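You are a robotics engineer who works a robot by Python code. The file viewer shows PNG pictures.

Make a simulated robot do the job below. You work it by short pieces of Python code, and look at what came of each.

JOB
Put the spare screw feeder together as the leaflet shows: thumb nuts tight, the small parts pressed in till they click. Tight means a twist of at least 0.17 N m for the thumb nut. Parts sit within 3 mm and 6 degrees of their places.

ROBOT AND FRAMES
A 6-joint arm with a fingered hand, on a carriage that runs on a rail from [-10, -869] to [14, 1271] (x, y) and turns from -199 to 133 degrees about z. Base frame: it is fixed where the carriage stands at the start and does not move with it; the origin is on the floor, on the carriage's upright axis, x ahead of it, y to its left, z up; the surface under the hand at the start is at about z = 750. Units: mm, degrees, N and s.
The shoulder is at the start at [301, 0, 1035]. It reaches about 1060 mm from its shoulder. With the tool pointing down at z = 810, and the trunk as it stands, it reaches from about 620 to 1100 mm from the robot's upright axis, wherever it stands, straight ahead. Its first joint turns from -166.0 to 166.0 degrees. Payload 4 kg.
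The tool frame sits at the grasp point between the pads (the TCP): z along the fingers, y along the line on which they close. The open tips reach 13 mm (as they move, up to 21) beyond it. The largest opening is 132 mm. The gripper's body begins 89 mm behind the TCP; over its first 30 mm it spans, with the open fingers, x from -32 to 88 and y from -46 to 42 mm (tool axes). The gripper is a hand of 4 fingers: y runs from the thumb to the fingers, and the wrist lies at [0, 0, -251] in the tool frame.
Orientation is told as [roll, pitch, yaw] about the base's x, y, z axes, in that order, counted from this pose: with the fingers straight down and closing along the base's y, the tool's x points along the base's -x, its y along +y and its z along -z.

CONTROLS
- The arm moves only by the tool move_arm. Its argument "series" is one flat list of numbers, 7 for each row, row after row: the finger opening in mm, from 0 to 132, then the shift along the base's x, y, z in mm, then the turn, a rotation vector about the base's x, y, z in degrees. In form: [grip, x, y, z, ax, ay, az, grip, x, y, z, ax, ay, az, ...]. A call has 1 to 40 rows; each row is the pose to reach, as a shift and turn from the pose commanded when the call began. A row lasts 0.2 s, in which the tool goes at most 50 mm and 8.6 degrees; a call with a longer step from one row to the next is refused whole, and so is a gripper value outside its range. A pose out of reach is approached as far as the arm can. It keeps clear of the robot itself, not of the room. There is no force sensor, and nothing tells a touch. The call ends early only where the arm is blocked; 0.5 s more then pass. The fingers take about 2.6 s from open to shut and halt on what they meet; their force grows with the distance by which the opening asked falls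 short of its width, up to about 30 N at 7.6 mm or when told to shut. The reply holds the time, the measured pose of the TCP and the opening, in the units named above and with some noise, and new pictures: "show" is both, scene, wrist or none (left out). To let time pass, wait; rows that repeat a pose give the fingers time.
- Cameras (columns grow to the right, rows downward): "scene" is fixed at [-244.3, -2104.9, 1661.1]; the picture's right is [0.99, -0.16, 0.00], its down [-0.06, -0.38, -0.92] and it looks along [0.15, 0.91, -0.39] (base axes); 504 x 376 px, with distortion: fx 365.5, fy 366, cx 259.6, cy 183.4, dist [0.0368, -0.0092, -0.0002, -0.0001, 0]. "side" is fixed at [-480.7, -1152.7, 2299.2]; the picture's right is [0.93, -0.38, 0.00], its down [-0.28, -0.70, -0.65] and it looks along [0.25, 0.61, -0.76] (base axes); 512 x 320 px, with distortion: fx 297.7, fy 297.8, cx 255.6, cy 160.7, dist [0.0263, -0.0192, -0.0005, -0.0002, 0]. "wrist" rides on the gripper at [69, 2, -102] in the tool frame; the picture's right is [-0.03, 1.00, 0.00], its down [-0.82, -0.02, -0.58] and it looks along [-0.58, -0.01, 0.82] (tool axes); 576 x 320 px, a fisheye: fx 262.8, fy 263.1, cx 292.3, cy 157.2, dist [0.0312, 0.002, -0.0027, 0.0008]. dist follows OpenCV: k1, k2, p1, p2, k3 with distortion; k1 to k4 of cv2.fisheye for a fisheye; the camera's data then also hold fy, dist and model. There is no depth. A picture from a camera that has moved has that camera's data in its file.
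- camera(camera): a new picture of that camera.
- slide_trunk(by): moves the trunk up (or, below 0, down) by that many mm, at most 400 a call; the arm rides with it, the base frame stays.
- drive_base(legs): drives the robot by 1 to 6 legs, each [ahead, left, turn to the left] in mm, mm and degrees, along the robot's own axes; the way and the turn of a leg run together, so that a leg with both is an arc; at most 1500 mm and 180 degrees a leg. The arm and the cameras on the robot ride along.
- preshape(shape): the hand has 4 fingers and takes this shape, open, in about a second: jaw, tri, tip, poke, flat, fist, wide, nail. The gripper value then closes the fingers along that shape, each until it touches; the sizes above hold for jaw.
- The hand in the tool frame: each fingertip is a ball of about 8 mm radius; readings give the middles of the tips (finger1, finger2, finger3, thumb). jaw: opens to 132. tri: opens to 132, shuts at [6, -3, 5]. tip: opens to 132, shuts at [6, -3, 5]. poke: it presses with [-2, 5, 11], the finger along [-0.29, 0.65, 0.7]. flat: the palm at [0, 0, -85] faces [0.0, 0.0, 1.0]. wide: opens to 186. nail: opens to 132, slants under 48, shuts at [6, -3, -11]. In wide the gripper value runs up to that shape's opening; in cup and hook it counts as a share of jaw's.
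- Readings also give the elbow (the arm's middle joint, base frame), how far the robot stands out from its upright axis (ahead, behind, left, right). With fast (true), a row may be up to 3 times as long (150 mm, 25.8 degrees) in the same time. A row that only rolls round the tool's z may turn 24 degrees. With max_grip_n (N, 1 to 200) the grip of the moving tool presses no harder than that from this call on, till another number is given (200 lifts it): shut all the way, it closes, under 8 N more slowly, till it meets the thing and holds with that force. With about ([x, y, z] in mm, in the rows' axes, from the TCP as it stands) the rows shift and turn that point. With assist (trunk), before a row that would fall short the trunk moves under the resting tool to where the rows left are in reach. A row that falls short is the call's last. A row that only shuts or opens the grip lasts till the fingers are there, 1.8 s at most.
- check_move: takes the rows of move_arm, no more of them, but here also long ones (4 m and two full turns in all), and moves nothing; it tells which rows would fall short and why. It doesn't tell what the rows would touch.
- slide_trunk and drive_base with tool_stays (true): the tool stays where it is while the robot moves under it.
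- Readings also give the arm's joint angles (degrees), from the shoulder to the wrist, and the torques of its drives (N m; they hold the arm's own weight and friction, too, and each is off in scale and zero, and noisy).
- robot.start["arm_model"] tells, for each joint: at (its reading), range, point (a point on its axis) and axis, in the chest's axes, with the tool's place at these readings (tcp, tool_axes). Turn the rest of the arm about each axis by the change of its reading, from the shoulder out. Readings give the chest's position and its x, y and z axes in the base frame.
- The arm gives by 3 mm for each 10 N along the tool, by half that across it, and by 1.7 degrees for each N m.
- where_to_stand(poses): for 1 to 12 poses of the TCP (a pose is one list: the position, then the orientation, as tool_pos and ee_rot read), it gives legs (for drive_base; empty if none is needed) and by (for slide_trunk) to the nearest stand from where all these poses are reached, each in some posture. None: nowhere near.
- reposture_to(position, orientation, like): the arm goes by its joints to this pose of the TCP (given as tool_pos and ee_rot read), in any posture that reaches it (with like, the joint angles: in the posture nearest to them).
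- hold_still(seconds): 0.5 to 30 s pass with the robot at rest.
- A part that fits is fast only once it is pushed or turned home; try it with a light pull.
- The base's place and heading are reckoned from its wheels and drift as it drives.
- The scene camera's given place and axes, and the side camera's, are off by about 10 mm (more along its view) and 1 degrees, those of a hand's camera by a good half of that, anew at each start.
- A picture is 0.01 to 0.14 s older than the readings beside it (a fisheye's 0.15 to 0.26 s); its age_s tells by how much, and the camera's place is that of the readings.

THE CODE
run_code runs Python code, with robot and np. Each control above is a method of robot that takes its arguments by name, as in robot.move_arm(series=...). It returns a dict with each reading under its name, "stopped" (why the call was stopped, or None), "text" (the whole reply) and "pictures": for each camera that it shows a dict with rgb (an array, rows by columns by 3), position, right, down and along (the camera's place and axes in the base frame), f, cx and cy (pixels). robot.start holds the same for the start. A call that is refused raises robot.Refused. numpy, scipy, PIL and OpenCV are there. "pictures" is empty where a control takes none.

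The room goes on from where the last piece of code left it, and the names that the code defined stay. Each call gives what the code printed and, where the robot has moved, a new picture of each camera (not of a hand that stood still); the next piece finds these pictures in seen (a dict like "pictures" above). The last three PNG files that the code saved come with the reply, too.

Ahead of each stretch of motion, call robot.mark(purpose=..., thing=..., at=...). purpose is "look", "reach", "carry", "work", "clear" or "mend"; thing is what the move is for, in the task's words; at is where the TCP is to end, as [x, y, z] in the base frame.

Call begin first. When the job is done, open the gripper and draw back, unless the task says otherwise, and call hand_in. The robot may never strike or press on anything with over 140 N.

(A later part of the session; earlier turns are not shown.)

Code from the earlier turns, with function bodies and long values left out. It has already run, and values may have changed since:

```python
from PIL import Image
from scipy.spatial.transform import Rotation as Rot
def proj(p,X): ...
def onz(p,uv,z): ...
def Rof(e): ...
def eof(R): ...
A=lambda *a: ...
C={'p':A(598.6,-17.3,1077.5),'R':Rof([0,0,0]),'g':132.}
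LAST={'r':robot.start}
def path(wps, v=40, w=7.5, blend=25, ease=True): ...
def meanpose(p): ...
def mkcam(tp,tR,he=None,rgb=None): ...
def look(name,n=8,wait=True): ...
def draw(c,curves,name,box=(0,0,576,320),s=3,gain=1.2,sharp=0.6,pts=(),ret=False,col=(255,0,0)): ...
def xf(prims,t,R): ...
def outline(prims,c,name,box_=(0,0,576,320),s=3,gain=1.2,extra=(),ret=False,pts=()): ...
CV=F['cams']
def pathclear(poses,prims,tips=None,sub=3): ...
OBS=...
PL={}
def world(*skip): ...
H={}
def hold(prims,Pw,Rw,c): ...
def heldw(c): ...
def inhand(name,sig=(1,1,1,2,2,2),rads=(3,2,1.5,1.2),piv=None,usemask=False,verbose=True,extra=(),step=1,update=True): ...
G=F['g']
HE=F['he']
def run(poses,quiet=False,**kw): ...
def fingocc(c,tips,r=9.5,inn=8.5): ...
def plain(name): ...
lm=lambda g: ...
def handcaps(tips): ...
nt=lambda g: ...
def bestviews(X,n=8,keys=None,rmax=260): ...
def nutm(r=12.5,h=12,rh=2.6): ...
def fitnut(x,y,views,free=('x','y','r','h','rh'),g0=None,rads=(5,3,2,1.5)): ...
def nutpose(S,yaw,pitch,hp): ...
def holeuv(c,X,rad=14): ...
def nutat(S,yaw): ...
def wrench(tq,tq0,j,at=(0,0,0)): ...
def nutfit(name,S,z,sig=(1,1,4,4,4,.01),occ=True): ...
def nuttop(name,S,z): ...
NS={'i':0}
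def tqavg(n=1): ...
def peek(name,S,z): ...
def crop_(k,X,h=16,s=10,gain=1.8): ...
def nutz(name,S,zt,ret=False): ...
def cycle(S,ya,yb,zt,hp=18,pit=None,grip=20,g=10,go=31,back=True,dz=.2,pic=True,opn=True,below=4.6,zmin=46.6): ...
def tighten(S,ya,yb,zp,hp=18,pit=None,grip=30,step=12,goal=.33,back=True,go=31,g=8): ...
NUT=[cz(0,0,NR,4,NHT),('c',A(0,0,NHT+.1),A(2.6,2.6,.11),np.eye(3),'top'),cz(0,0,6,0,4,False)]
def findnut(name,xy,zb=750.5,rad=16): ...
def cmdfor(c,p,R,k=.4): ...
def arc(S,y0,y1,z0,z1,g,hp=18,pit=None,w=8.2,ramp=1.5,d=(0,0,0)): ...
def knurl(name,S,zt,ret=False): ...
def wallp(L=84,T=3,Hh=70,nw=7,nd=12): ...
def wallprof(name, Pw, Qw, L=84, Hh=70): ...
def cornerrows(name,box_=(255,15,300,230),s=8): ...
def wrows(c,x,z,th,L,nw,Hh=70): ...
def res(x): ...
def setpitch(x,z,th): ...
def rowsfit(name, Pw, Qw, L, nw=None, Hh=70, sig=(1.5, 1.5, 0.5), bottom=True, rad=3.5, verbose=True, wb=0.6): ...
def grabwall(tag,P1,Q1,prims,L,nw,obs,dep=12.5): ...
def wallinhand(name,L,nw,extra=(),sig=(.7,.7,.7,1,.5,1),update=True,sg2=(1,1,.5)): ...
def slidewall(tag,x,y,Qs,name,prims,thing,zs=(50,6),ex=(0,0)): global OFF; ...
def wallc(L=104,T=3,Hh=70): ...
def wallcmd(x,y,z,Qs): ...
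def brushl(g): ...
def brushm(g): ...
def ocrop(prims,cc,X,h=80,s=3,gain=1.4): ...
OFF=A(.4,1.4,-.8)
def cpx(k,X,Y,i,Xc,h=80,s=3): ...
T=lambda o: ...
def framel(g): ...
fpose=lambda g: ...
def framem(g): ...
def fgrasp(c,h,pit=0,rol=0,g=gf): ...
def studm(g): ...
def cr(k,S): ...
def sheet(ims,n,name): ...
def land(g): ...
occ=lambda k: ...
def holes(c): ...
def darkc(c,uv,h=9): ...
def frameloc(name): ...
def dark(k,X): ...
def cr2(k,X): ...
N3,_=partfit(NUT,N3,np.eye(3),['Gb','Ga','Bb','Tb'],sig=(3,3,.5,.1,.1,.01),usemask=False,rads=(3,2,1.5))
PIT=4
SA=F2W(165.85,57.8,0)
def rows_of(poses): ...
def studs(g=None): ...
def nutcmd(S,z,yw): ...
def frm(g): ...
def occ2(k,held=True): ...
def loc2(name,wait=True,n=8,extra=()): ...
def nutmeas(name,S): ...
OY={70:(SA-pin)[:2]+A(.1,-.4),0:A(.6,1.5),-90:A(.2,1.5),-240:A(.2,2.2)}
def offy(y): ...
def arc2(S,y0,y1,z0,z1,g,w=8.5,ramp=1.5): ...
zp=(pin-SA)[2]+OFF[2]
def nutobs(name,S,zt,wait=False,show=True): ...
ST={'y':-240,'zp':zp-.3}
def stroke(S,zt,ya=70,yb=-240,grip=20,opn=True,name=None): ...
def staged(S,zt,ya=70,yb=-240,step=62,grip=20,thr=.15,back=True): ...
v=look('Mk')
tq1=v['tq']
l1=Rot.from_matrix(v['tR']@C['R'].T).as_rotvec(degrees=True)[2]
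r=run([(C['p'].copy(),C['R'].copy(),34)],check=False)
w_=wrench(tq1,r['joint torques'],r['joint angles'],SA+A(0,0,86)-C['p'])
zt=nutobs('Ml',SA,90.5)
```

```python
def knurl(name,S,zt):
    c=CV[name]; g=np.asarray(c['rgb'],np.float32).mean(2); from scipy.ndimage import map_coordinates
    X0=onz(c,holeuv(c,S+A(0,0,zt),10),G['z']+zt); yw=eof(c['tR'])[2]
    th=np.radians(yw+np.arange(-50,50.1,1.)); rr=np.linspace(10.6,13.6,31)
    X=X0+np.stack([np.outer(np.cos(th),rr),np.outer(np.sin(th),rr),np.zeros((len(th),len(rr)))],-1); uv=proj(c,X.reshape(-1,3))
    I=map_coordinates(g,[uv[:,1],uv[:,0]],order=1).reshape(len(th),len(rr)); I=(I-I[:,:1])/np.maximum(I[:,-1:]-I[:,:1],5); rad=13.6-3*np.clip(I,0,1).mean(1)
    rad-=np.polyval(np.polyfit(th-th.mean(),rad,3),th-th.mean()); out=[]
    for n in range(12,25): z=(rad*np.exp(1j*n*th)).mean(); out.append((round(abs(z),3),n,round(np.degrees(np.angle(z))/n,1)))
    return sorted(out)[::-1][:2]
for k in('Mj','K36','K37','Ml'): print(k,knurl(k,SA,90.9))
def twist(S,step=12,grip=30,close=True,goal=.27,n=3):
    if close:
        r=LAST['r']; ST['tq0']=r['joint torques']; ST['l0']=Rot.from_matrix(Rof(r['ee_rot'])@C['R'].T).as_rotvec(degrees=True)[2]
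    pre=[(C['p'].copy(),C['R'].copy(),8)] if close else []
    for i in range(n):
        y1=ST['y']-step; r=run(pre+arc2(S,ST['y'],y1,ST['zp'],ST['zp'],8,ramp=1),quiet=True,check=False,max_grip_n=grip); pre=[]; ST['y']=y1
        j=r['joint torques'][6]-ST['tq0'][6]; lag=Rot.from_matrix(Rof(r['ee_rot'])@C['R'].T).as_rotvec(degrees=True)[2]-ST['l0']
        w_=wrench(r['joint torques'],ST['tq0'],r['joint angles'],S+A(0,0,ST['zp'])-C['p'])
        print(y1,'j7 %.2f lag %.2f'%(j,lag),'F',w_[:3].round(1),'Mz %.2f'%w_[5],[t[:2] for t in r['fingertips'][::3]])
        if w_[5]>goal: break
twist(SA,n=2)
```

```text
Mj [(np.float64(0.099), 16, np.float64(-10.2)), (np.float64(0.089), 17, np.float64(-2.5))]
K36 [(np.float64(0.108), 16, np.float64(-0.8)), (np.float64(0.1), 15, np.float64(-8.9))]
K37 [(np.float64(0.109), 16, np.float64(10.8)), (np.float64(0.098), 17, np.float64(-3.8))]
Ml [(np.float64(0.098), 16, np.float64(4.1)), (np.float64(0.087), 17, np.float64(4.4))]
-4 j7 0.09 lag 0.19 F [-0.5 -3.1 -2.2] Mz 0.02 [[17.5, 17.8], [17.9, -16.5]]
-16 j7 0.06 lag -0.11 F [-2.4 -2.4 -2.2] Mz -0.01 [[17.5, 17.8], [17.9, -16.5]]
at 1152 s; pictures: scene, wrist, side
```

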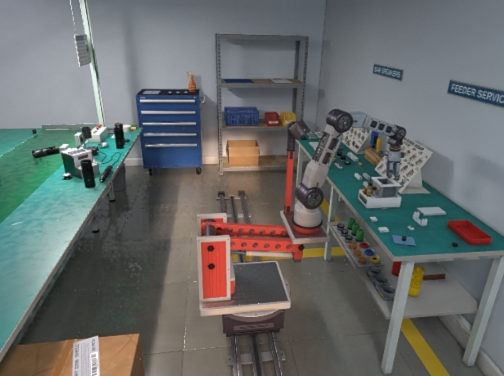

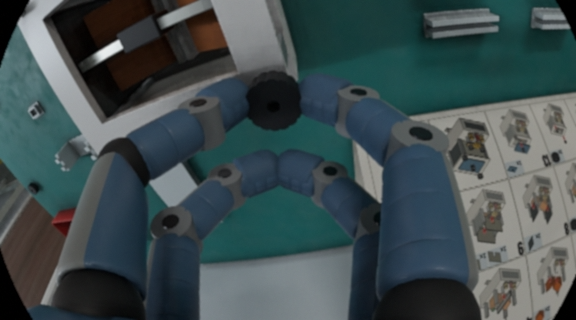

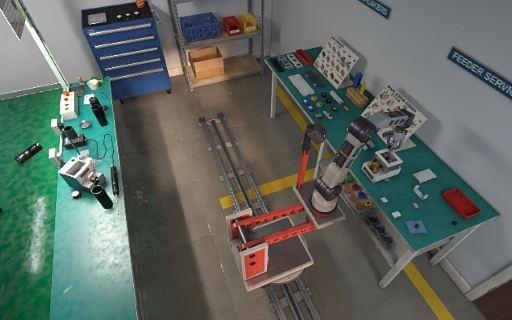

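```python
def staged2(S,yb,step=40,grip=22,thr=.16,pre=False):
    pre=[(C['p'].copy(),C['R'].copy(),8)] if pre else []
    while ST['y']>yb+1:
        y1=max(yb,ST['y']-step); r=run(pre+arc2(S,ST['y'],y1,ST['zp'],ST['zp'],8,ramp=1.2),quiet=True,check=False,max_grip_n=grip); pre=[]; ST['y']=y1
        j=r['joint torques'][6]-ST['tq0'][6]; lag=Rot.from_matrix(Rof(r['ee_rot'])@C['R'].T).as_rotvec(degrees=True)[2]-ST['l0']
        print(y1,'j7 %.2f lag %.2f'%(j,lag),'j6 %.2f'%r['joint torques'][5],(A(r['tool_pos'])-C['p']).round(1),r['fingertips'][::3])
        if j>thr: return True
    return False
print(staged2(SA,-130,step=38))
```

```text
-54 j7 -0.03 lag -0.30 j6 -0.55 [-0.5  1.  -1.4] [[17.5, 17.8, 5.2], [17.9, -16.5, 5.0]]
-92 j7 0.13 lag -0.13 j6 -0.62 [ 0.9  2.5 -0.4] [[17.5, 17.8, 5.2], [17.9, -16.5, 5.0]]
-130 j7 0.04 lag 0.01 j6 0.48 [ 0.6  3.  -1.5] [[18.5, 17.0, 6.6], [17.9, -16.5, 5.0]]
False
at 1157 s; pictures: scene, wrist, side
```

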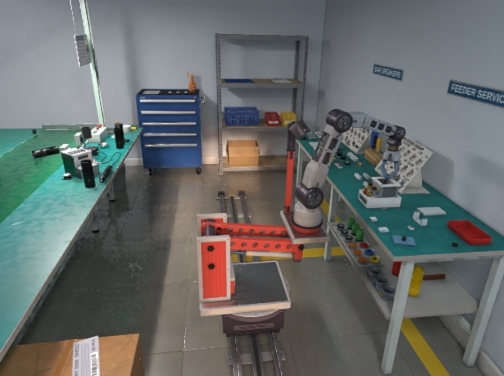

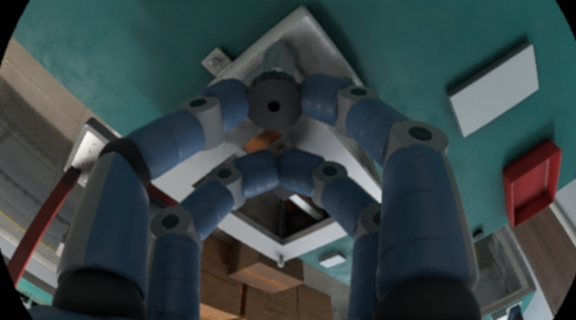

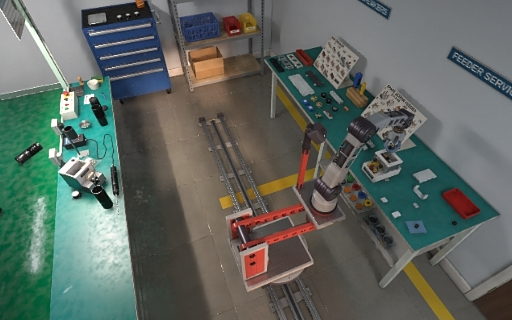

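```python
r1=LAST['r']; r=run([(C['p'].copy(),C['R'].copy(),33)],check=False)
w_=wrench(r1['joint torques'],r['joint torques'],r['joint angles'],SA+A(0,0,86)-C['p']); print(w_)
zt=nutobs('Mm',SA,90.5); print(knurl('Mm',SA,90.5))
```

```text
t 1158.7 pos [799.9, -253.2, 901.8] rot [0.4, -4.0, -130.0] grip 33.5 stop None | cmd [ 799.5 -256.1  902.8] [   0.   -4. -130.]
[ 1.31  0.78 -0.14 -0.03 -0.    0.03]
Mm tool-cmd [-0.21  1.8  -2.24] meas-cmd [ 0.43  2.94 -1.  ] nut [ 0.17 -0.19 75.17] nut in tool [18.28  0.5   4.74]
[(np.float64(0.125), 12, np.float64(11.7)), (np.float64(0.112), 23, np.float64(-3.5))]
at 1159 s; pictures: scene, wrist, side, a.png
```

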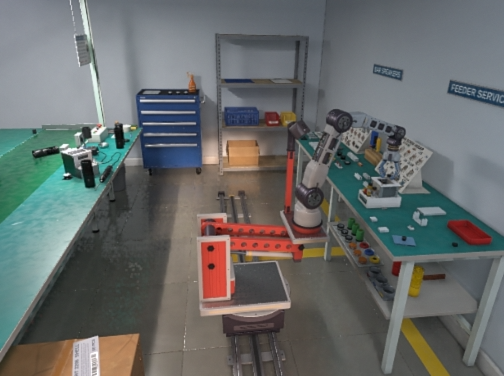

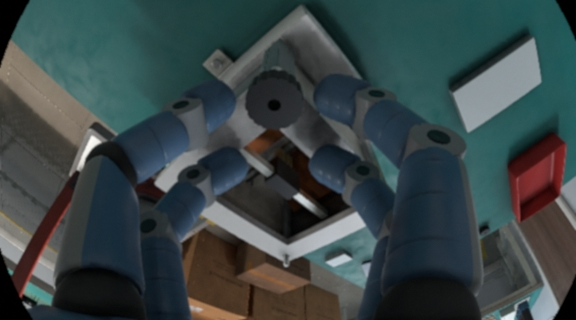

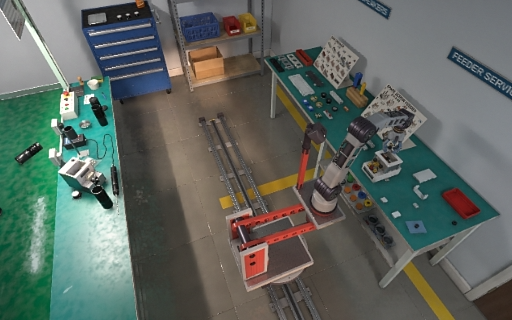

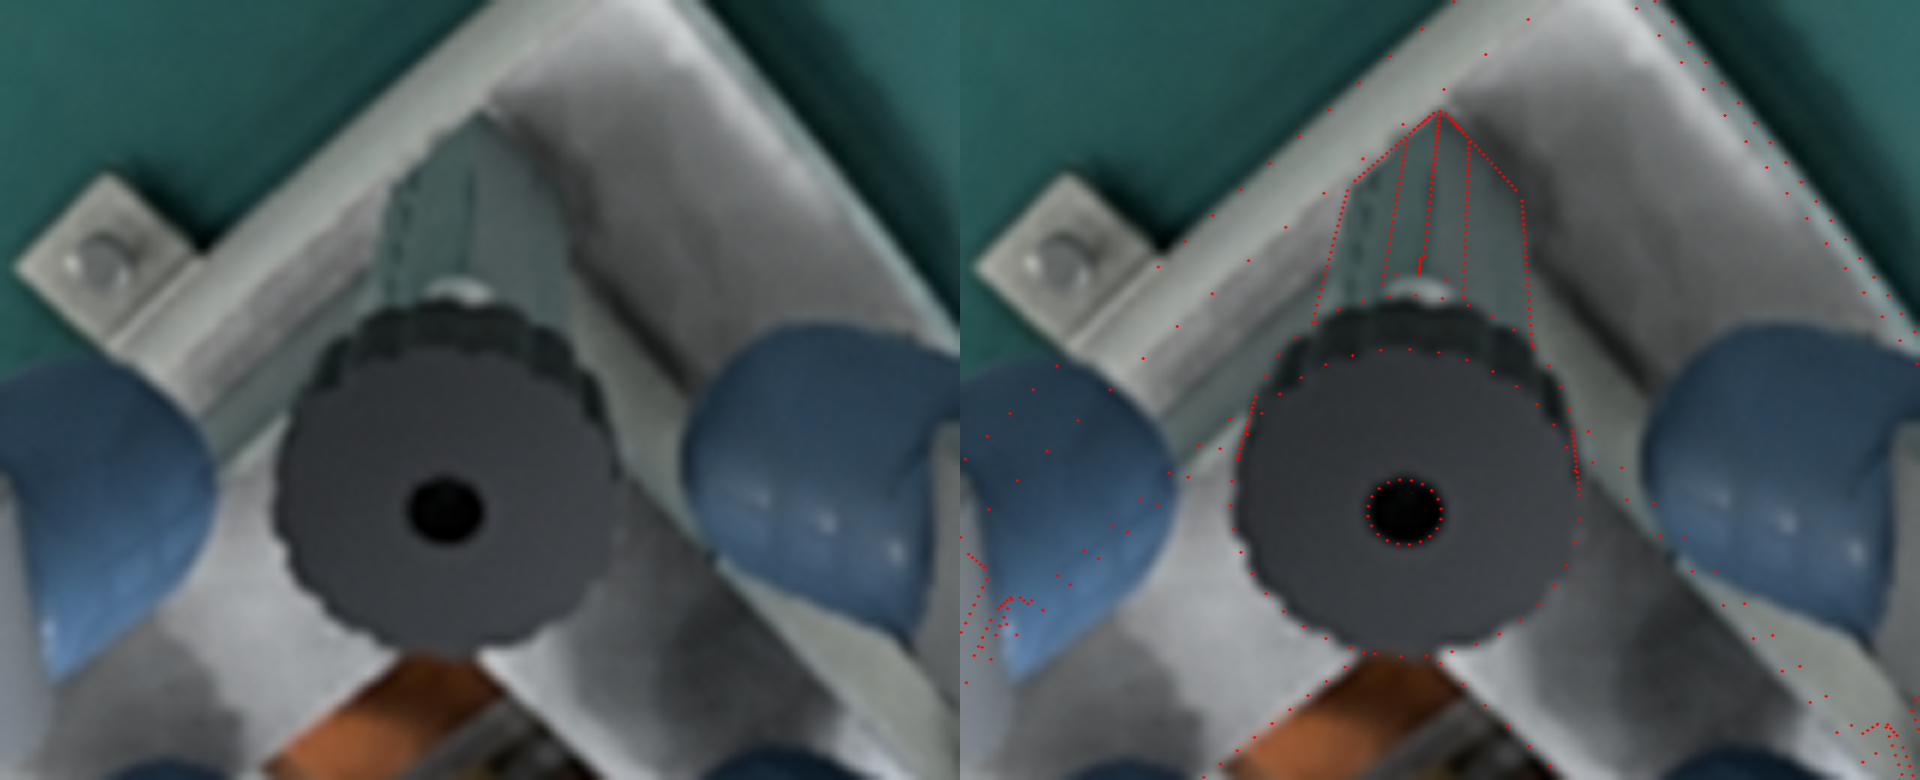

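```python
ST['zp']=87.4; p_,R_,_=arc2(SA,ST['y']+1,ST['y'],87.4,87.4,33)[-1]
r=run([(p_,R_,33)],quiet=True,check=False); ST['tq0']=r['joint torques']; ST['l0']=Rot.from_matrix(Rof(r['ee_rot'])@C['R'].T).as_rotvec(degrees=True)[2]
print(staged2(SA,-244,step=28.5,grip=24,pre=True))
```

```text
-158.5 j7 0.04 lag -0.31 j6 0.35 [ 1.1  0.8 -0.2] [[17.7, 17.0, 5.3], [18.3, -16.9, 3.5]]
-187.0 j7 0.07 lag -0.09 j6 0.11 [ 0.5  2.3 -1.8] [[18.2, 16.0, 5.2], [17.9, -17.0, 5.5]]
-215.5 j7 0.07 lag -0.13 j6 -0.42 [ 0.1  1.  -2.3] [[18.2, 16.0, 5.2], [17.9, -17.0, 5.5]]
-244 j7 0.03 lag -0.10 j6 -0.30 [-0.1  1.9 -1.6] [[17.4, 16.9, 5.2], [17.9, -17.0, 5.5]]
False
at 1166 s; pictures: scene, wrist, side
```

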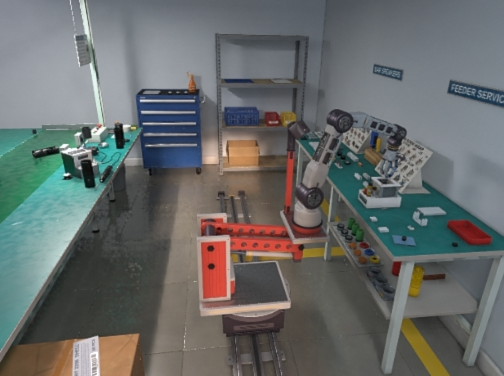

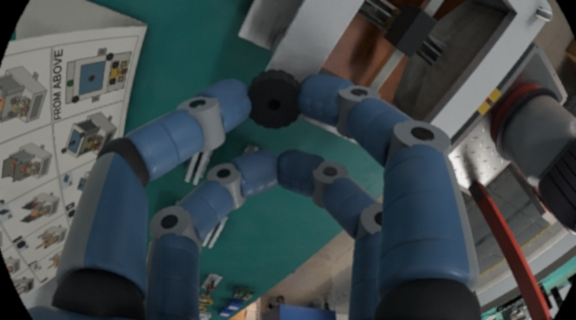

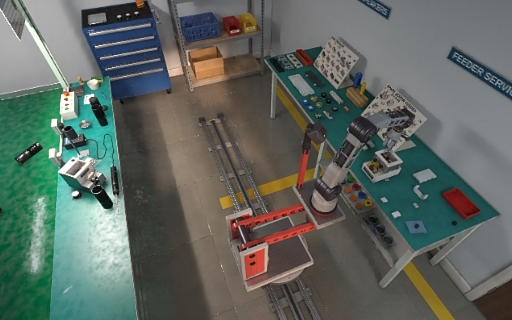

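```python
r1=LAST['r']; r=run([(C['p'].copy(),C['R'].copy(),34)],check=False,quiet=True)
print(wrench(r1['joint torques'],r['joint torques'],r['joint angles'],SA+A(0,0,86)-C['p']))
zt=nutobs('Mn',SA,90.5)
def back(S,ya,zp):
    r=run(arc2(S,ST['y'],ya,ST['zp'],zp,34),quiet=True,check=False); ST.update(tq0=r['joint torques'],y=ya,zp=zp,l0=Rot.from_matrix(Rof(r['ee_rot'])@C['R'].T).as_rotvec(degrees=True)[2])
back(SA,70,87.4)
print(staged2(SA,-244,step=45,grip=24,pre=True))
```

```text
[-1.53  2.25 -5.03  0.02  0.01  0.02]
Mn tool-cmd [ 1.48  2.69 -0.16] meas-cmd [0.12 1.61 0.27] nut [ 0.43  0.32 76.04] nut in tool [17.77  0.58  7.17]
25 j7 0.11 lag 0.30 j6 -1.24 [-0.8  1.2 -1.5] [[18.4, 17.7, 5.2], [18.9, -15.9, 5.6]]
-20 j7 0.10 lag 0.29 j6 -2.18 [-1.8  2.4 -1.2] [[18.0, 17.1, 5.1], [18.9, -15.9, 5.6]]
-65 j7 0.08 lag 0.40 j6 -1.54 [-1.9  3.4 -0.9] [[18.0, 17.1, 5.1], [18.9, -15.9, 5.6]]
-110 j7 0.12 lag 0.48 j6 -0.09 [ 1.3  4.9 -1.2] [[18.0, 17.1, 5.1], [18.9, -15.9, 5.6]]
-155 j7 0.06 lag 0.20 j6 1.82 [ 1.5  3.2 -1.7] [[18.0, 17.1, 5.1], [18.9, -15.9, 5.6]]
-200 j7 0.08 lag 0.09 j6 1.92 [ 2.3  2.1 -1.9] [[18.0, 17.1, 5.1], [17.8, -15.8, 4.7]]
-244 j7 0.23 lag 0.29 j6 1.30 [ 0.9 -0.9 -1.6] [[18.0, 17.1, 5.1], [17.8, -15.8, 4.7]]
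True
at 1191 s; pictures: scene, wrist, side, a.png
```

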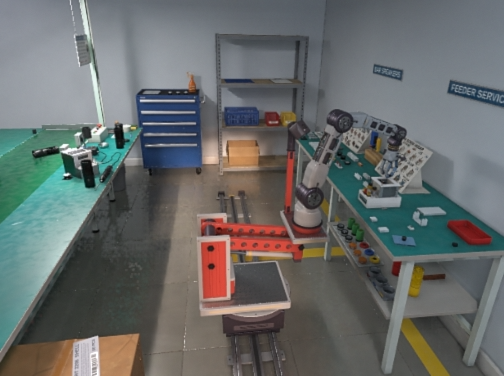

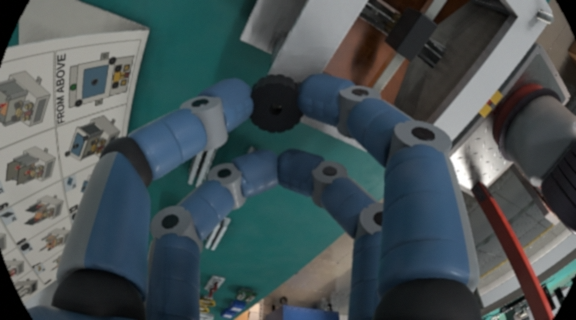

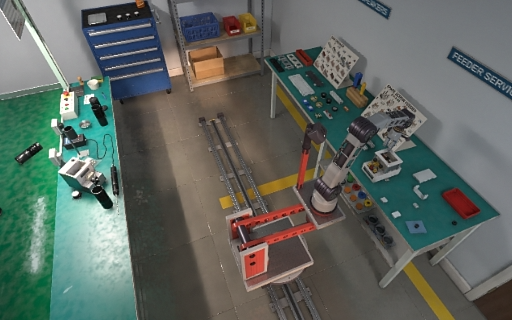

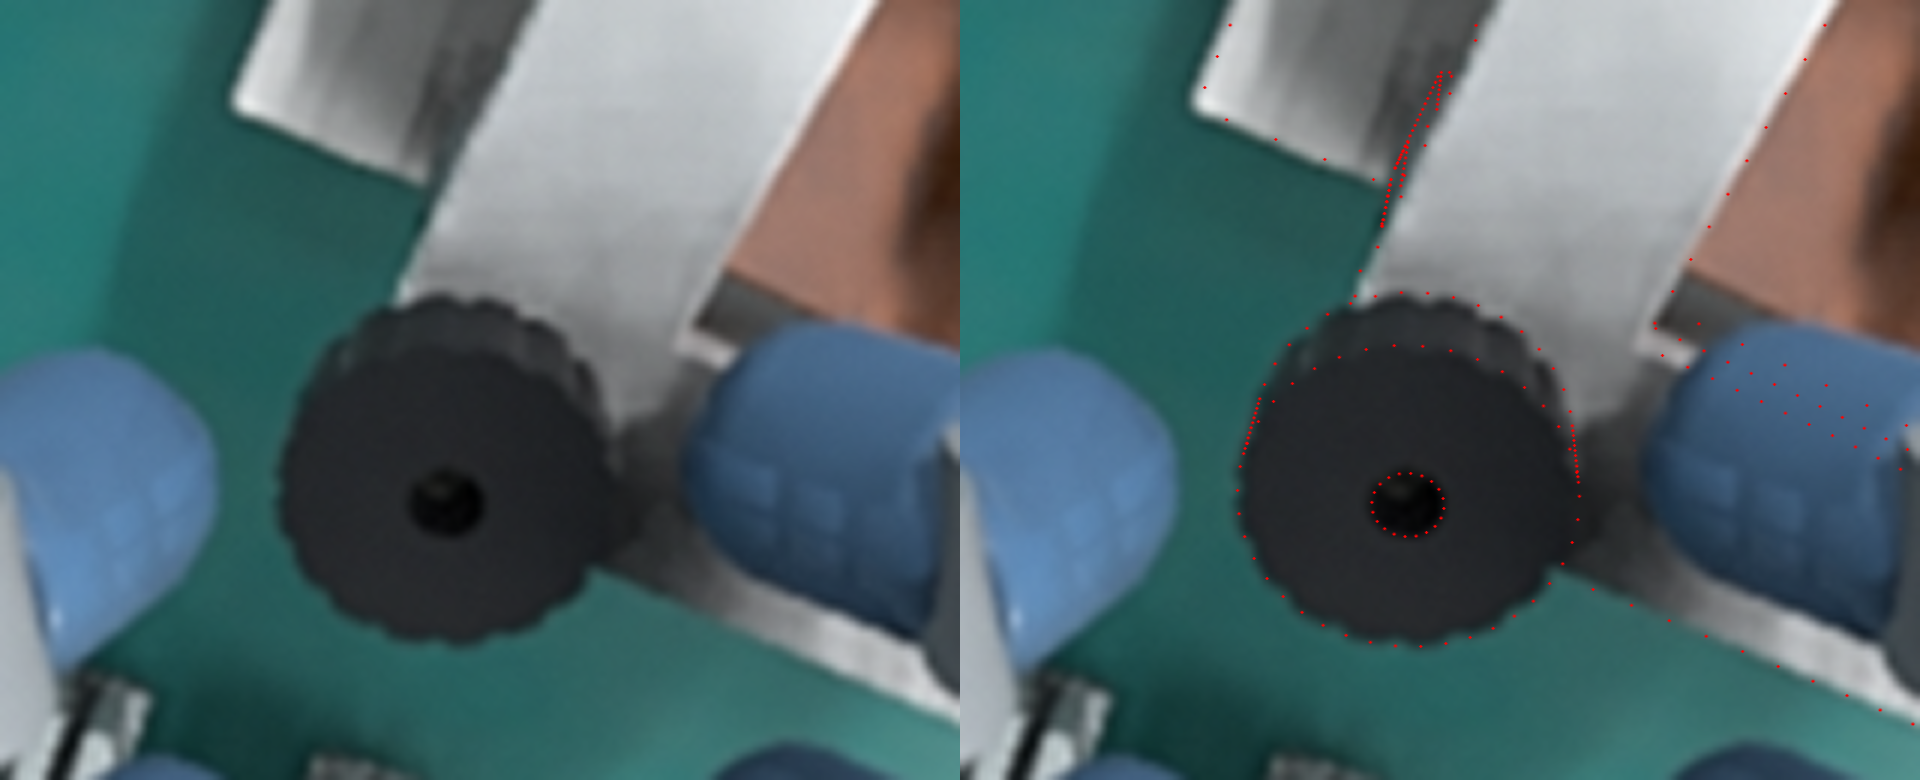

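```python
r1=LAST['r']; r=run([(C['p'].copy(),C['R'].copy(),34)],check=False,quiet=True)
print(wrench(r1['joint torques'],r['joint torques'],r['joint angles'],SA+A(0,0,86)-C['p']))
zt=nutobs('Mo',SA,90.2); print(knurl('Mo',SA,90.2))
OY[-180]=A(.5,2.0); OY[-240]=A(.6,2.4)
back(SA,-185,87.0)
twist(SA,step=12,n=4,goal=.27)
```

```text
[ 5.85 -6.44 -3.03  0.03  0.    0.18]
Mo tool-cmd [ 1.55  2.89 -0.66] meas-cmd [ 0.52  2.41 -0.53] nut [ 0.82  0.36 75.71] nut in tool [18.04  0.32  6.97]
[(np.float64(0.107), 16, np.float64(-8.0)), (np.float64(0.101), 15, np.float64(7.8))]
-197 j7 0.26 lag 0.63 F [ 1.3  2.1 -0.5] Mz 0.21 [[17.3, 17.9], [16.5, -16.4]]
-209 j7 0.19 lag 0.53 F [ 1.8  0.5 -0.5] Mz 0.16 [[17.3, 17.9], [16.5, -16.4]]
-221 j7 0.30 lag 0.81 F [ 1.3  2.5 -0.6] Mz 0.25 [[17.3, 17.9], [16.4, -17.6]]
-233 j7 0.36 lag 0.81 F [ 1.6  2.3 -0.5] Mz 0.32 [[17.4, 16.1], [16.4, -17.6]]
at 1200 s; pictures: scene, wrist, side, a.png
```

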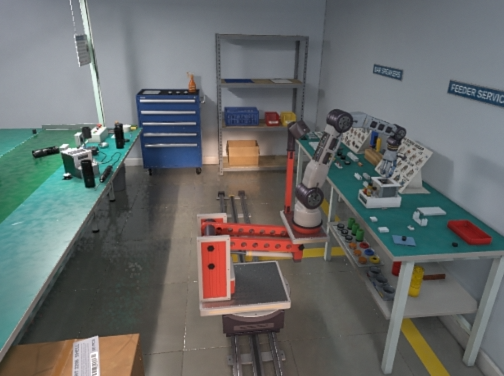

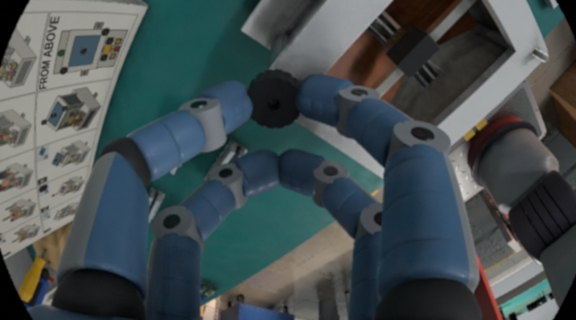

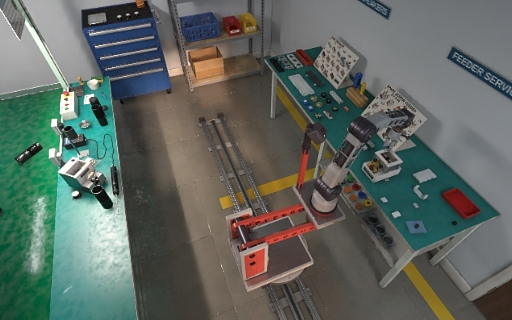

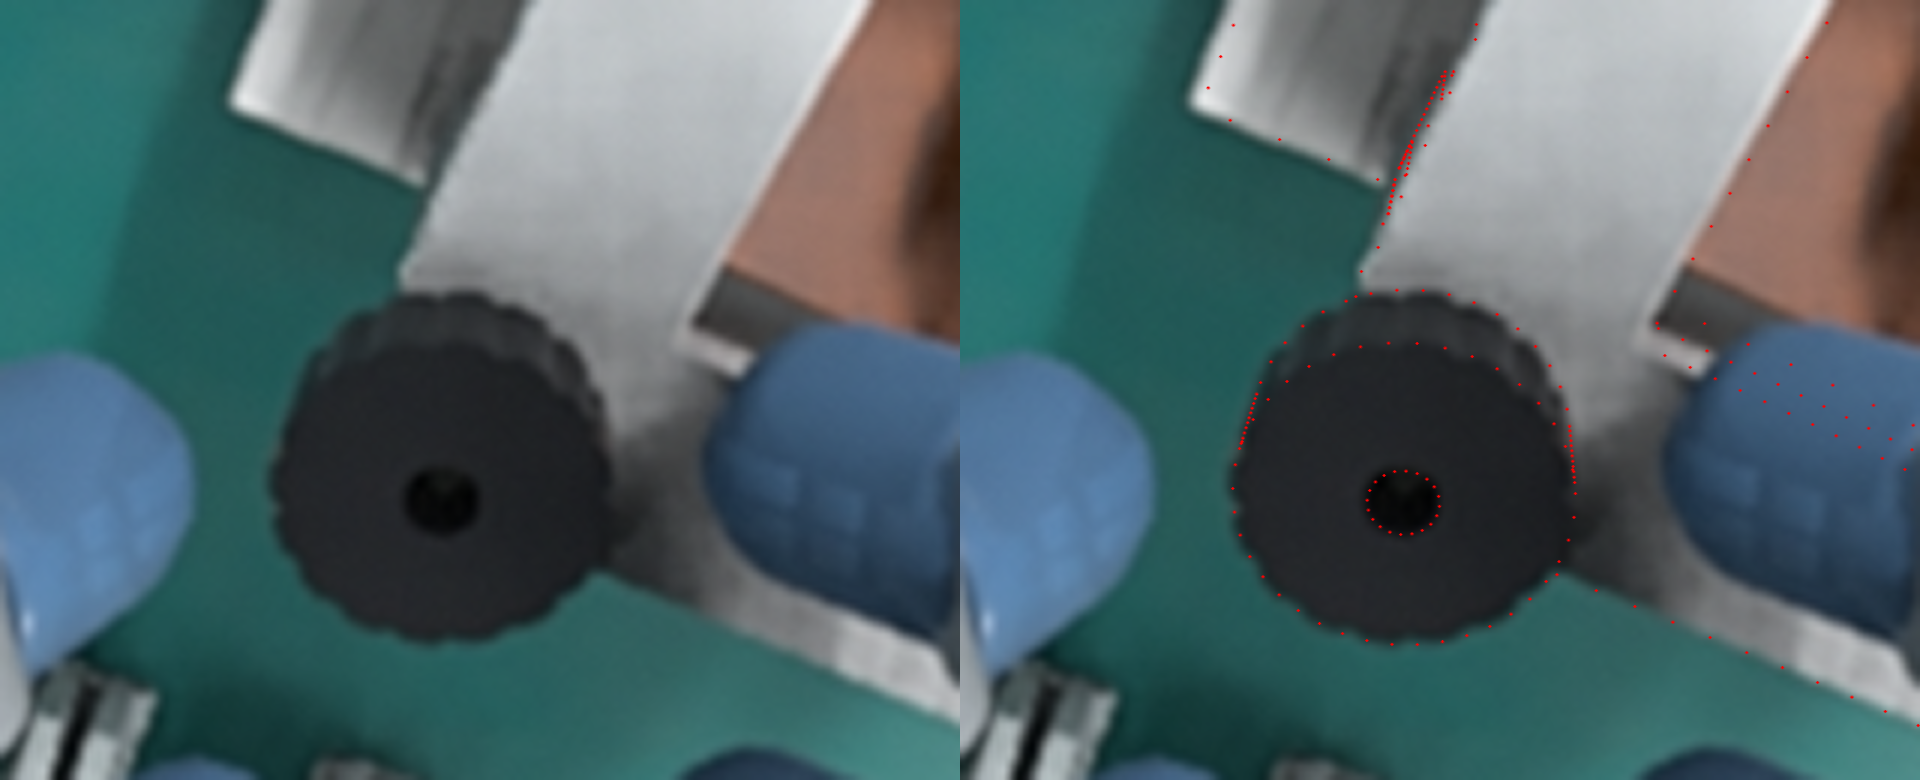

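```python
r1=LAST['r']; robot.mark(purpose='clear',thing='thumb nut',at=list(C['p']+A(0,0,35)))
r=run([(C['p'].copy(),C['R'].copy(),34)],check=False,quiet=True)
print(wrench(r1['joint torques'],r['joint torques'],r['joint angles'],SA+A(0,0,86)-C['p']),r1['joint torques'][6],r['joint torques'][6])
zt=nutobs('Mp',SA,90.2); print(knurl('Mp',SA,90.2))
PL['nutC']=xf(NUT,SA+A(0,0,75.8),np.eye(3))
N3[2]=750.4; pN,RN=nutpose(N3+A(0,0,9.9),-10,-PIT,18)
p0=C['p'].copy(); ph=pN+A(0,0,46)-OFF
wp=[(p0+A(0,0,34),None,34),(p0*.7+ph*.3+A(0,0,85),Rof([0,-PIT,-160]),34),(p0*.35+ph*.65+A(0,0,90),Rof([0,-PIT,-85]),34),(ph+A(0,0,35),Rof([0,-PIT,-18]),34),(ph,RN,34)]
ps=path(wp,v=36,w=8.2,blend=14); print(len(ps),pathclear(ps[1:],world()),robot.check_move(series=rows_of(ps))['text'][:200]); print([np.round(p).tolist() for p,R,g in ps[:8]])
```

```text
[ 1.6   2.98 -0.23 -0.02 -0.    0.28] 0.35 0.02
Mp tool-cmd [ 0.51  2.07 -2.1 ] meas-cmd [-0.21  1.33 -0.83] nut [ 0.2   0.16 74.98] nut in tool [17.91 -0.52  5.95]
[(np.float64(0.104), 15, np.float64(-3.6)), (np.float64(0.094), 16, np.float64(4.8))]
31 (np.float64(4.9), 'row', 0, 'of', 30, 'prim', array([ 811., -241.,  895.]), 'hand', array([ 18., -25.,   5.])) every row is in reach
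fingertips at the last pose, as now bent (base frame): [[894.0, -751.0, 806.0], [930.0, -758.0, 808.0], [921.0, -805.0, 808.0], [885.0, -800.0, 806.0]]
[[800.0, -229.0, 912.0], [800.0, -231.0, 934.0], [803.0, -248.0, 940.0], [807.0, -266.0, 943.0], [810.0, -284.0, 945.0], [814.0, -302.0, 948.0], [817.0, -320.0, 951.0], [821.0, -338.0, 953.0]]
at 1201 s; pictures: scene, wrist, side, a.png
```

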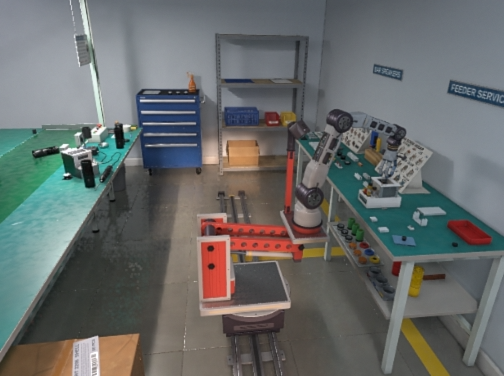

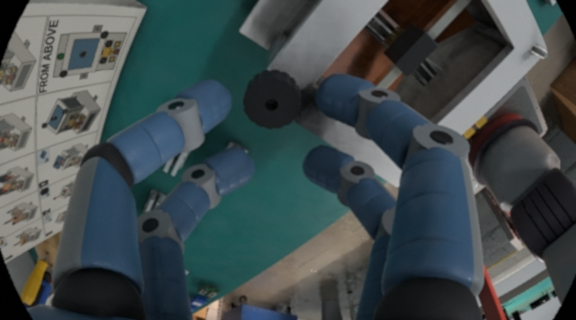

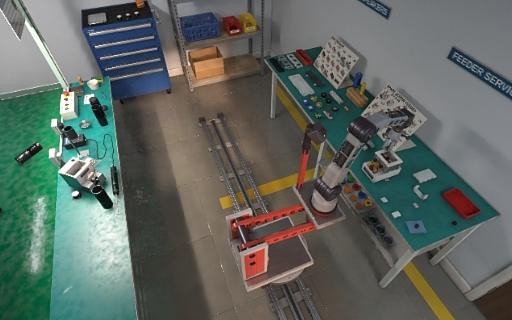

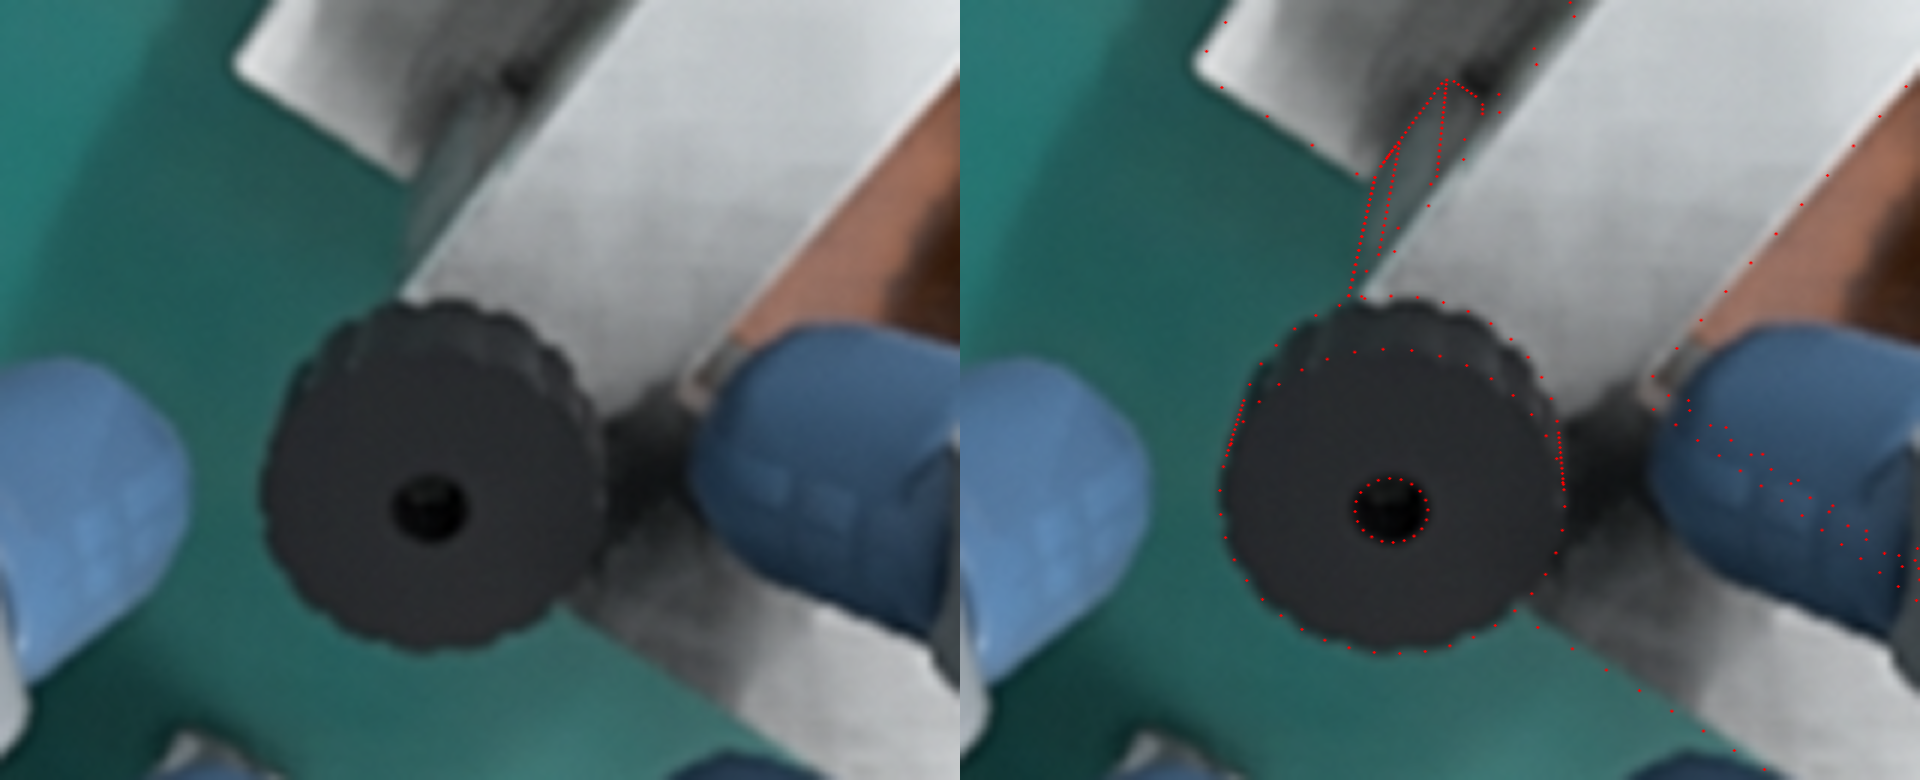

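```python
robot.mark(purpose='reach',thing='thumb nut',at=list(pN))
r=run(ps); v,c=plain('Ja'); X=findnut('Ja',N3)
outline(xf(NUT,X,np.eye(3))+OBS['blocks'],c,'a.png',s=3)
```

```text
t 1207.7 pos [906.3, -777.4, 811.9] rot [0.4, -3.8, -9.9] grip 35.4 stop None | cmd [ 906.7 -780.6  812.6] [  0.  -4. -10.]
tx=0.06(0.21) ty=0.12(0.16) tz=-0.20(0.54) ax=0.00(0.10) ay=-0.00(0.10) az=0.00(0.01)
   Ja 72 med 0.18 
[ 888.9  -775.99  750.5 ] [ 888.96 -775.87  750.3 ]
at 1208 s; pictures: scene, wrist, side, a.png
```

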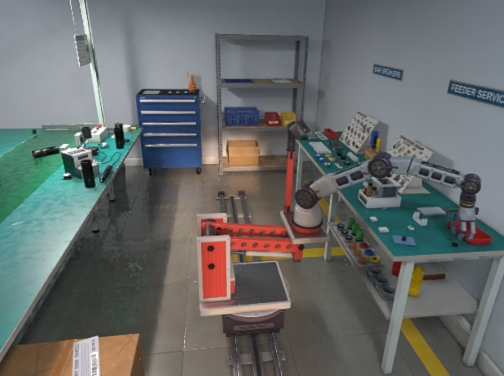

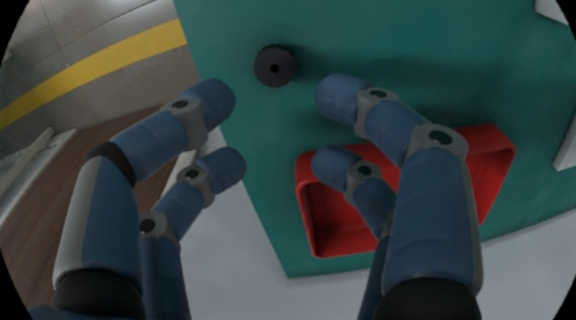

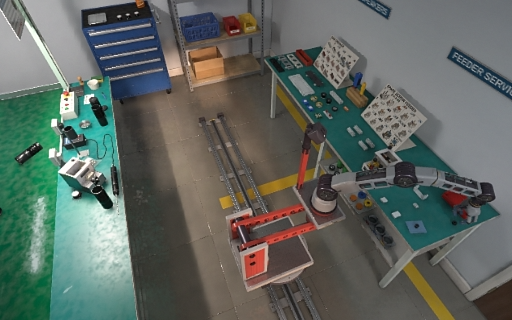

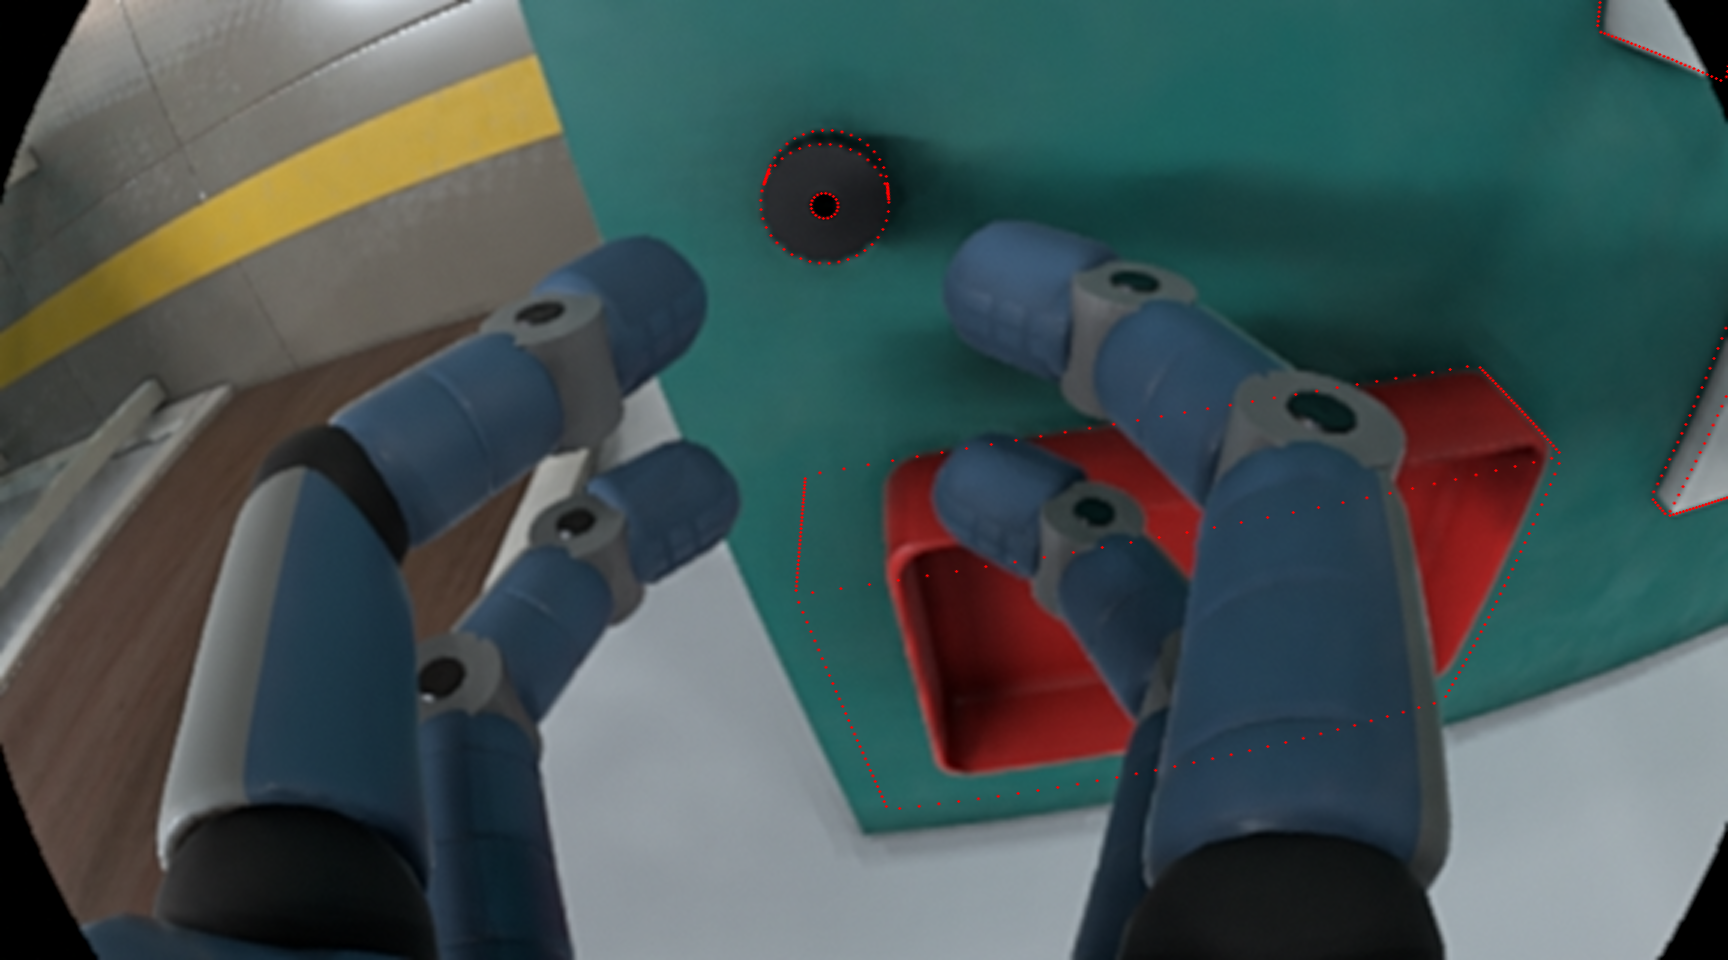

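```python
N3=X.copy(); N3[2]=750.5; pN,RN=nutpose(N3+A(0,0,10.2),-10,-PIT,18)
pc,Rc=cmdfor(CV['Ja'],pN,RN,.5)
ps=path([(pc,Rc,34)],v=14); print(pathclear([(p+OFF,R,g) for p,R,g in ps],world('n3')))
r=run(ps); v,c=plain('Jb'); X=findnut('Jb',N3); e=(X+A(0,0,9.2)-c['tp'])@c['tR']; print('nut in tool',e,v['tips'])
if abs(e[0]-18)<1.2 and abs(e[1])<2:
    r=run([(C['p'].copy(),C['R'].copy(),10)],max_grip_n=20)
    v,c=plain('Jc'); print(v['tips'])
    hold(NUT,X,np.eye(3),CV['Jb']); t0=H['t'].copy()
    inhand('Jc',sig=(1,1.5,.7,2,2,.01),piv=H['t']+H['R']@A(0,0,9.2),extra=fingocc(c,v['tips'])); print(H['t'],t0,Rot.from_matrix(c['tR']@H['R']).as_euler('xyz',degrees=True))
    outline(heldw(c),c,'a.png',box_=(150,20,420,200),s=5)
else: outline(xf(NUT,X,np.eye(3)),c,'a.png',box_=(150,20,420,200),s=5)
```

```text
(np.float64(1.7), 'row', 5, 'of', 6, 'prim', array([930.,   0., 725.]), 'hand', array([18., 25.,  5.]))
t 1209.7 pos [907.4, -778.7, 764.6] rot [-0.3, -3.8, -10.0] grip 35.4 stop None | cmd [ 906.4 -781.1  766.9] [ -0.3  -4.1 -10. ]
tx=0.01(0.25) ty=0.02(0.15) tz=-0.13(0.46) ax=0.00(0.10) ay=-0.00(0.10) az=-0.00(0.01)
   Jb 78 med 0.38 
[ 888.41 -775.72  750.5 ] [ 888.42 -775.69  750.37]
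nut in tool [19.61  0.14  4.6 ] [[17.8, 24.6, 5.4], [-17.5, 24.1, 5.3], [-18.3, -24.2, 5.0], [19.1, -24.7, 5.0]]
at 1210 s; pictures: scene, wrist, side, a.png
```

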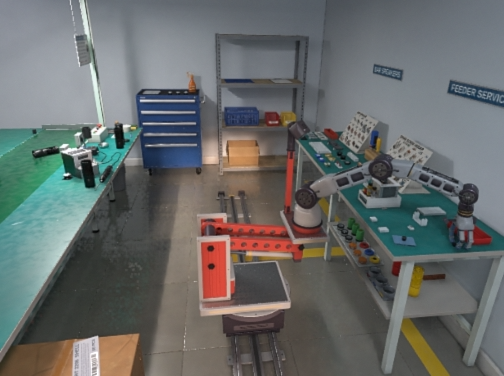

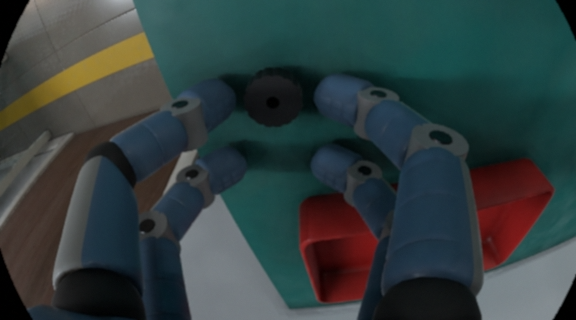

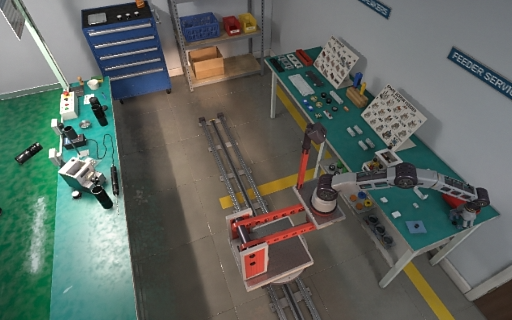

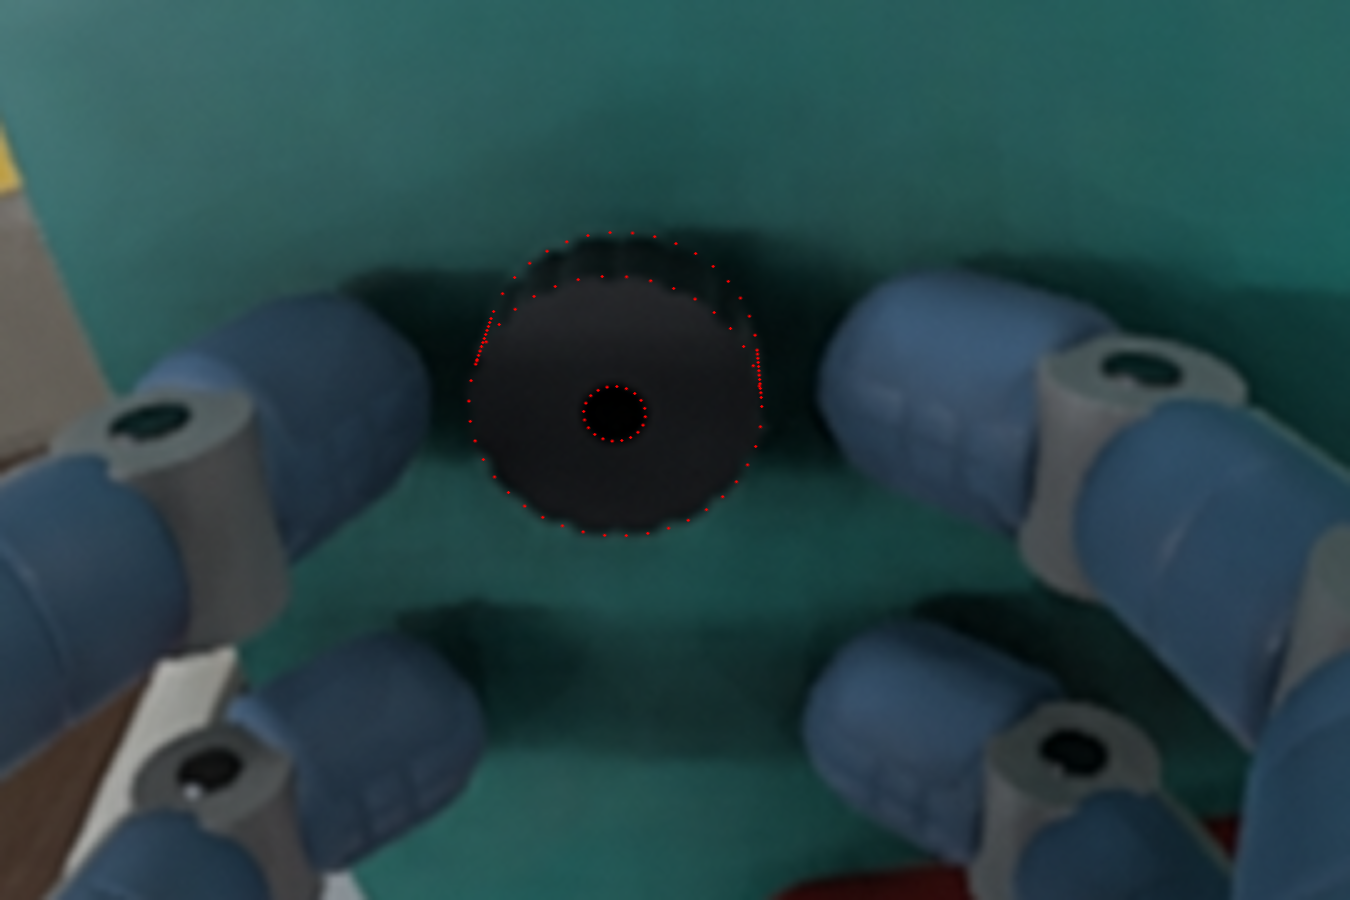

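```python
d=c['tR']@A(1.4,0,0); d[2]=.4; p_=C['p']+d
r=run([(p_,C['R'].copy(),34),(p_,C['R'].copy(),10)],max_grip_n=20)
v,c=plain('Jc'); print(v['tips'])
hold(NUT,X,np.eye(3),c); H['t']=A(18.6,.6,14.0); t0=H['t'].copy()
inhand('Jc',sig=(1.5,1.5,.5,2,2,.01),piv=H['t']+H['R']@A(0,0,9.2),extra=fingocc(c,v['tips']),usemask=False,rads=(4,3,2,1.5)); print(H['t'],t0,Rot.from_matrix(c['tR']@H['R']).as_euler('xyz',degrees=True))
outline(heldw(c),c,'a.png',box_=(150,20,420,200),s=5)
```

```text
t 1211.7 pos [906.0, -777.6, 765.9] rot [-0.3, -3.8, -10.0] grip 15.9 stop None | cmd [ 905.  -780.8  767.3] [ -0.3  -4.1 -10. ]
[[17.4, 16.7, 5.5], [-17.7, 5.8, 0.9], [-17.7, -4.9, 0.9], [18.9, -15.0, 5.4]]
tx=0.06(0.65) ty=0.02(0.98) tz=0.00(0.50) ax=0.01(2.00) ay=-0.08(1.98) az=-0.00(0.01)
   Jc 5 med 1.49 
[18.64  0.62 14.  ] [18.6  0.6 14. ] [-0.03 -0.08 -0.  ]
at 1212 s; pictures: scene, wrist, side, a.png
```

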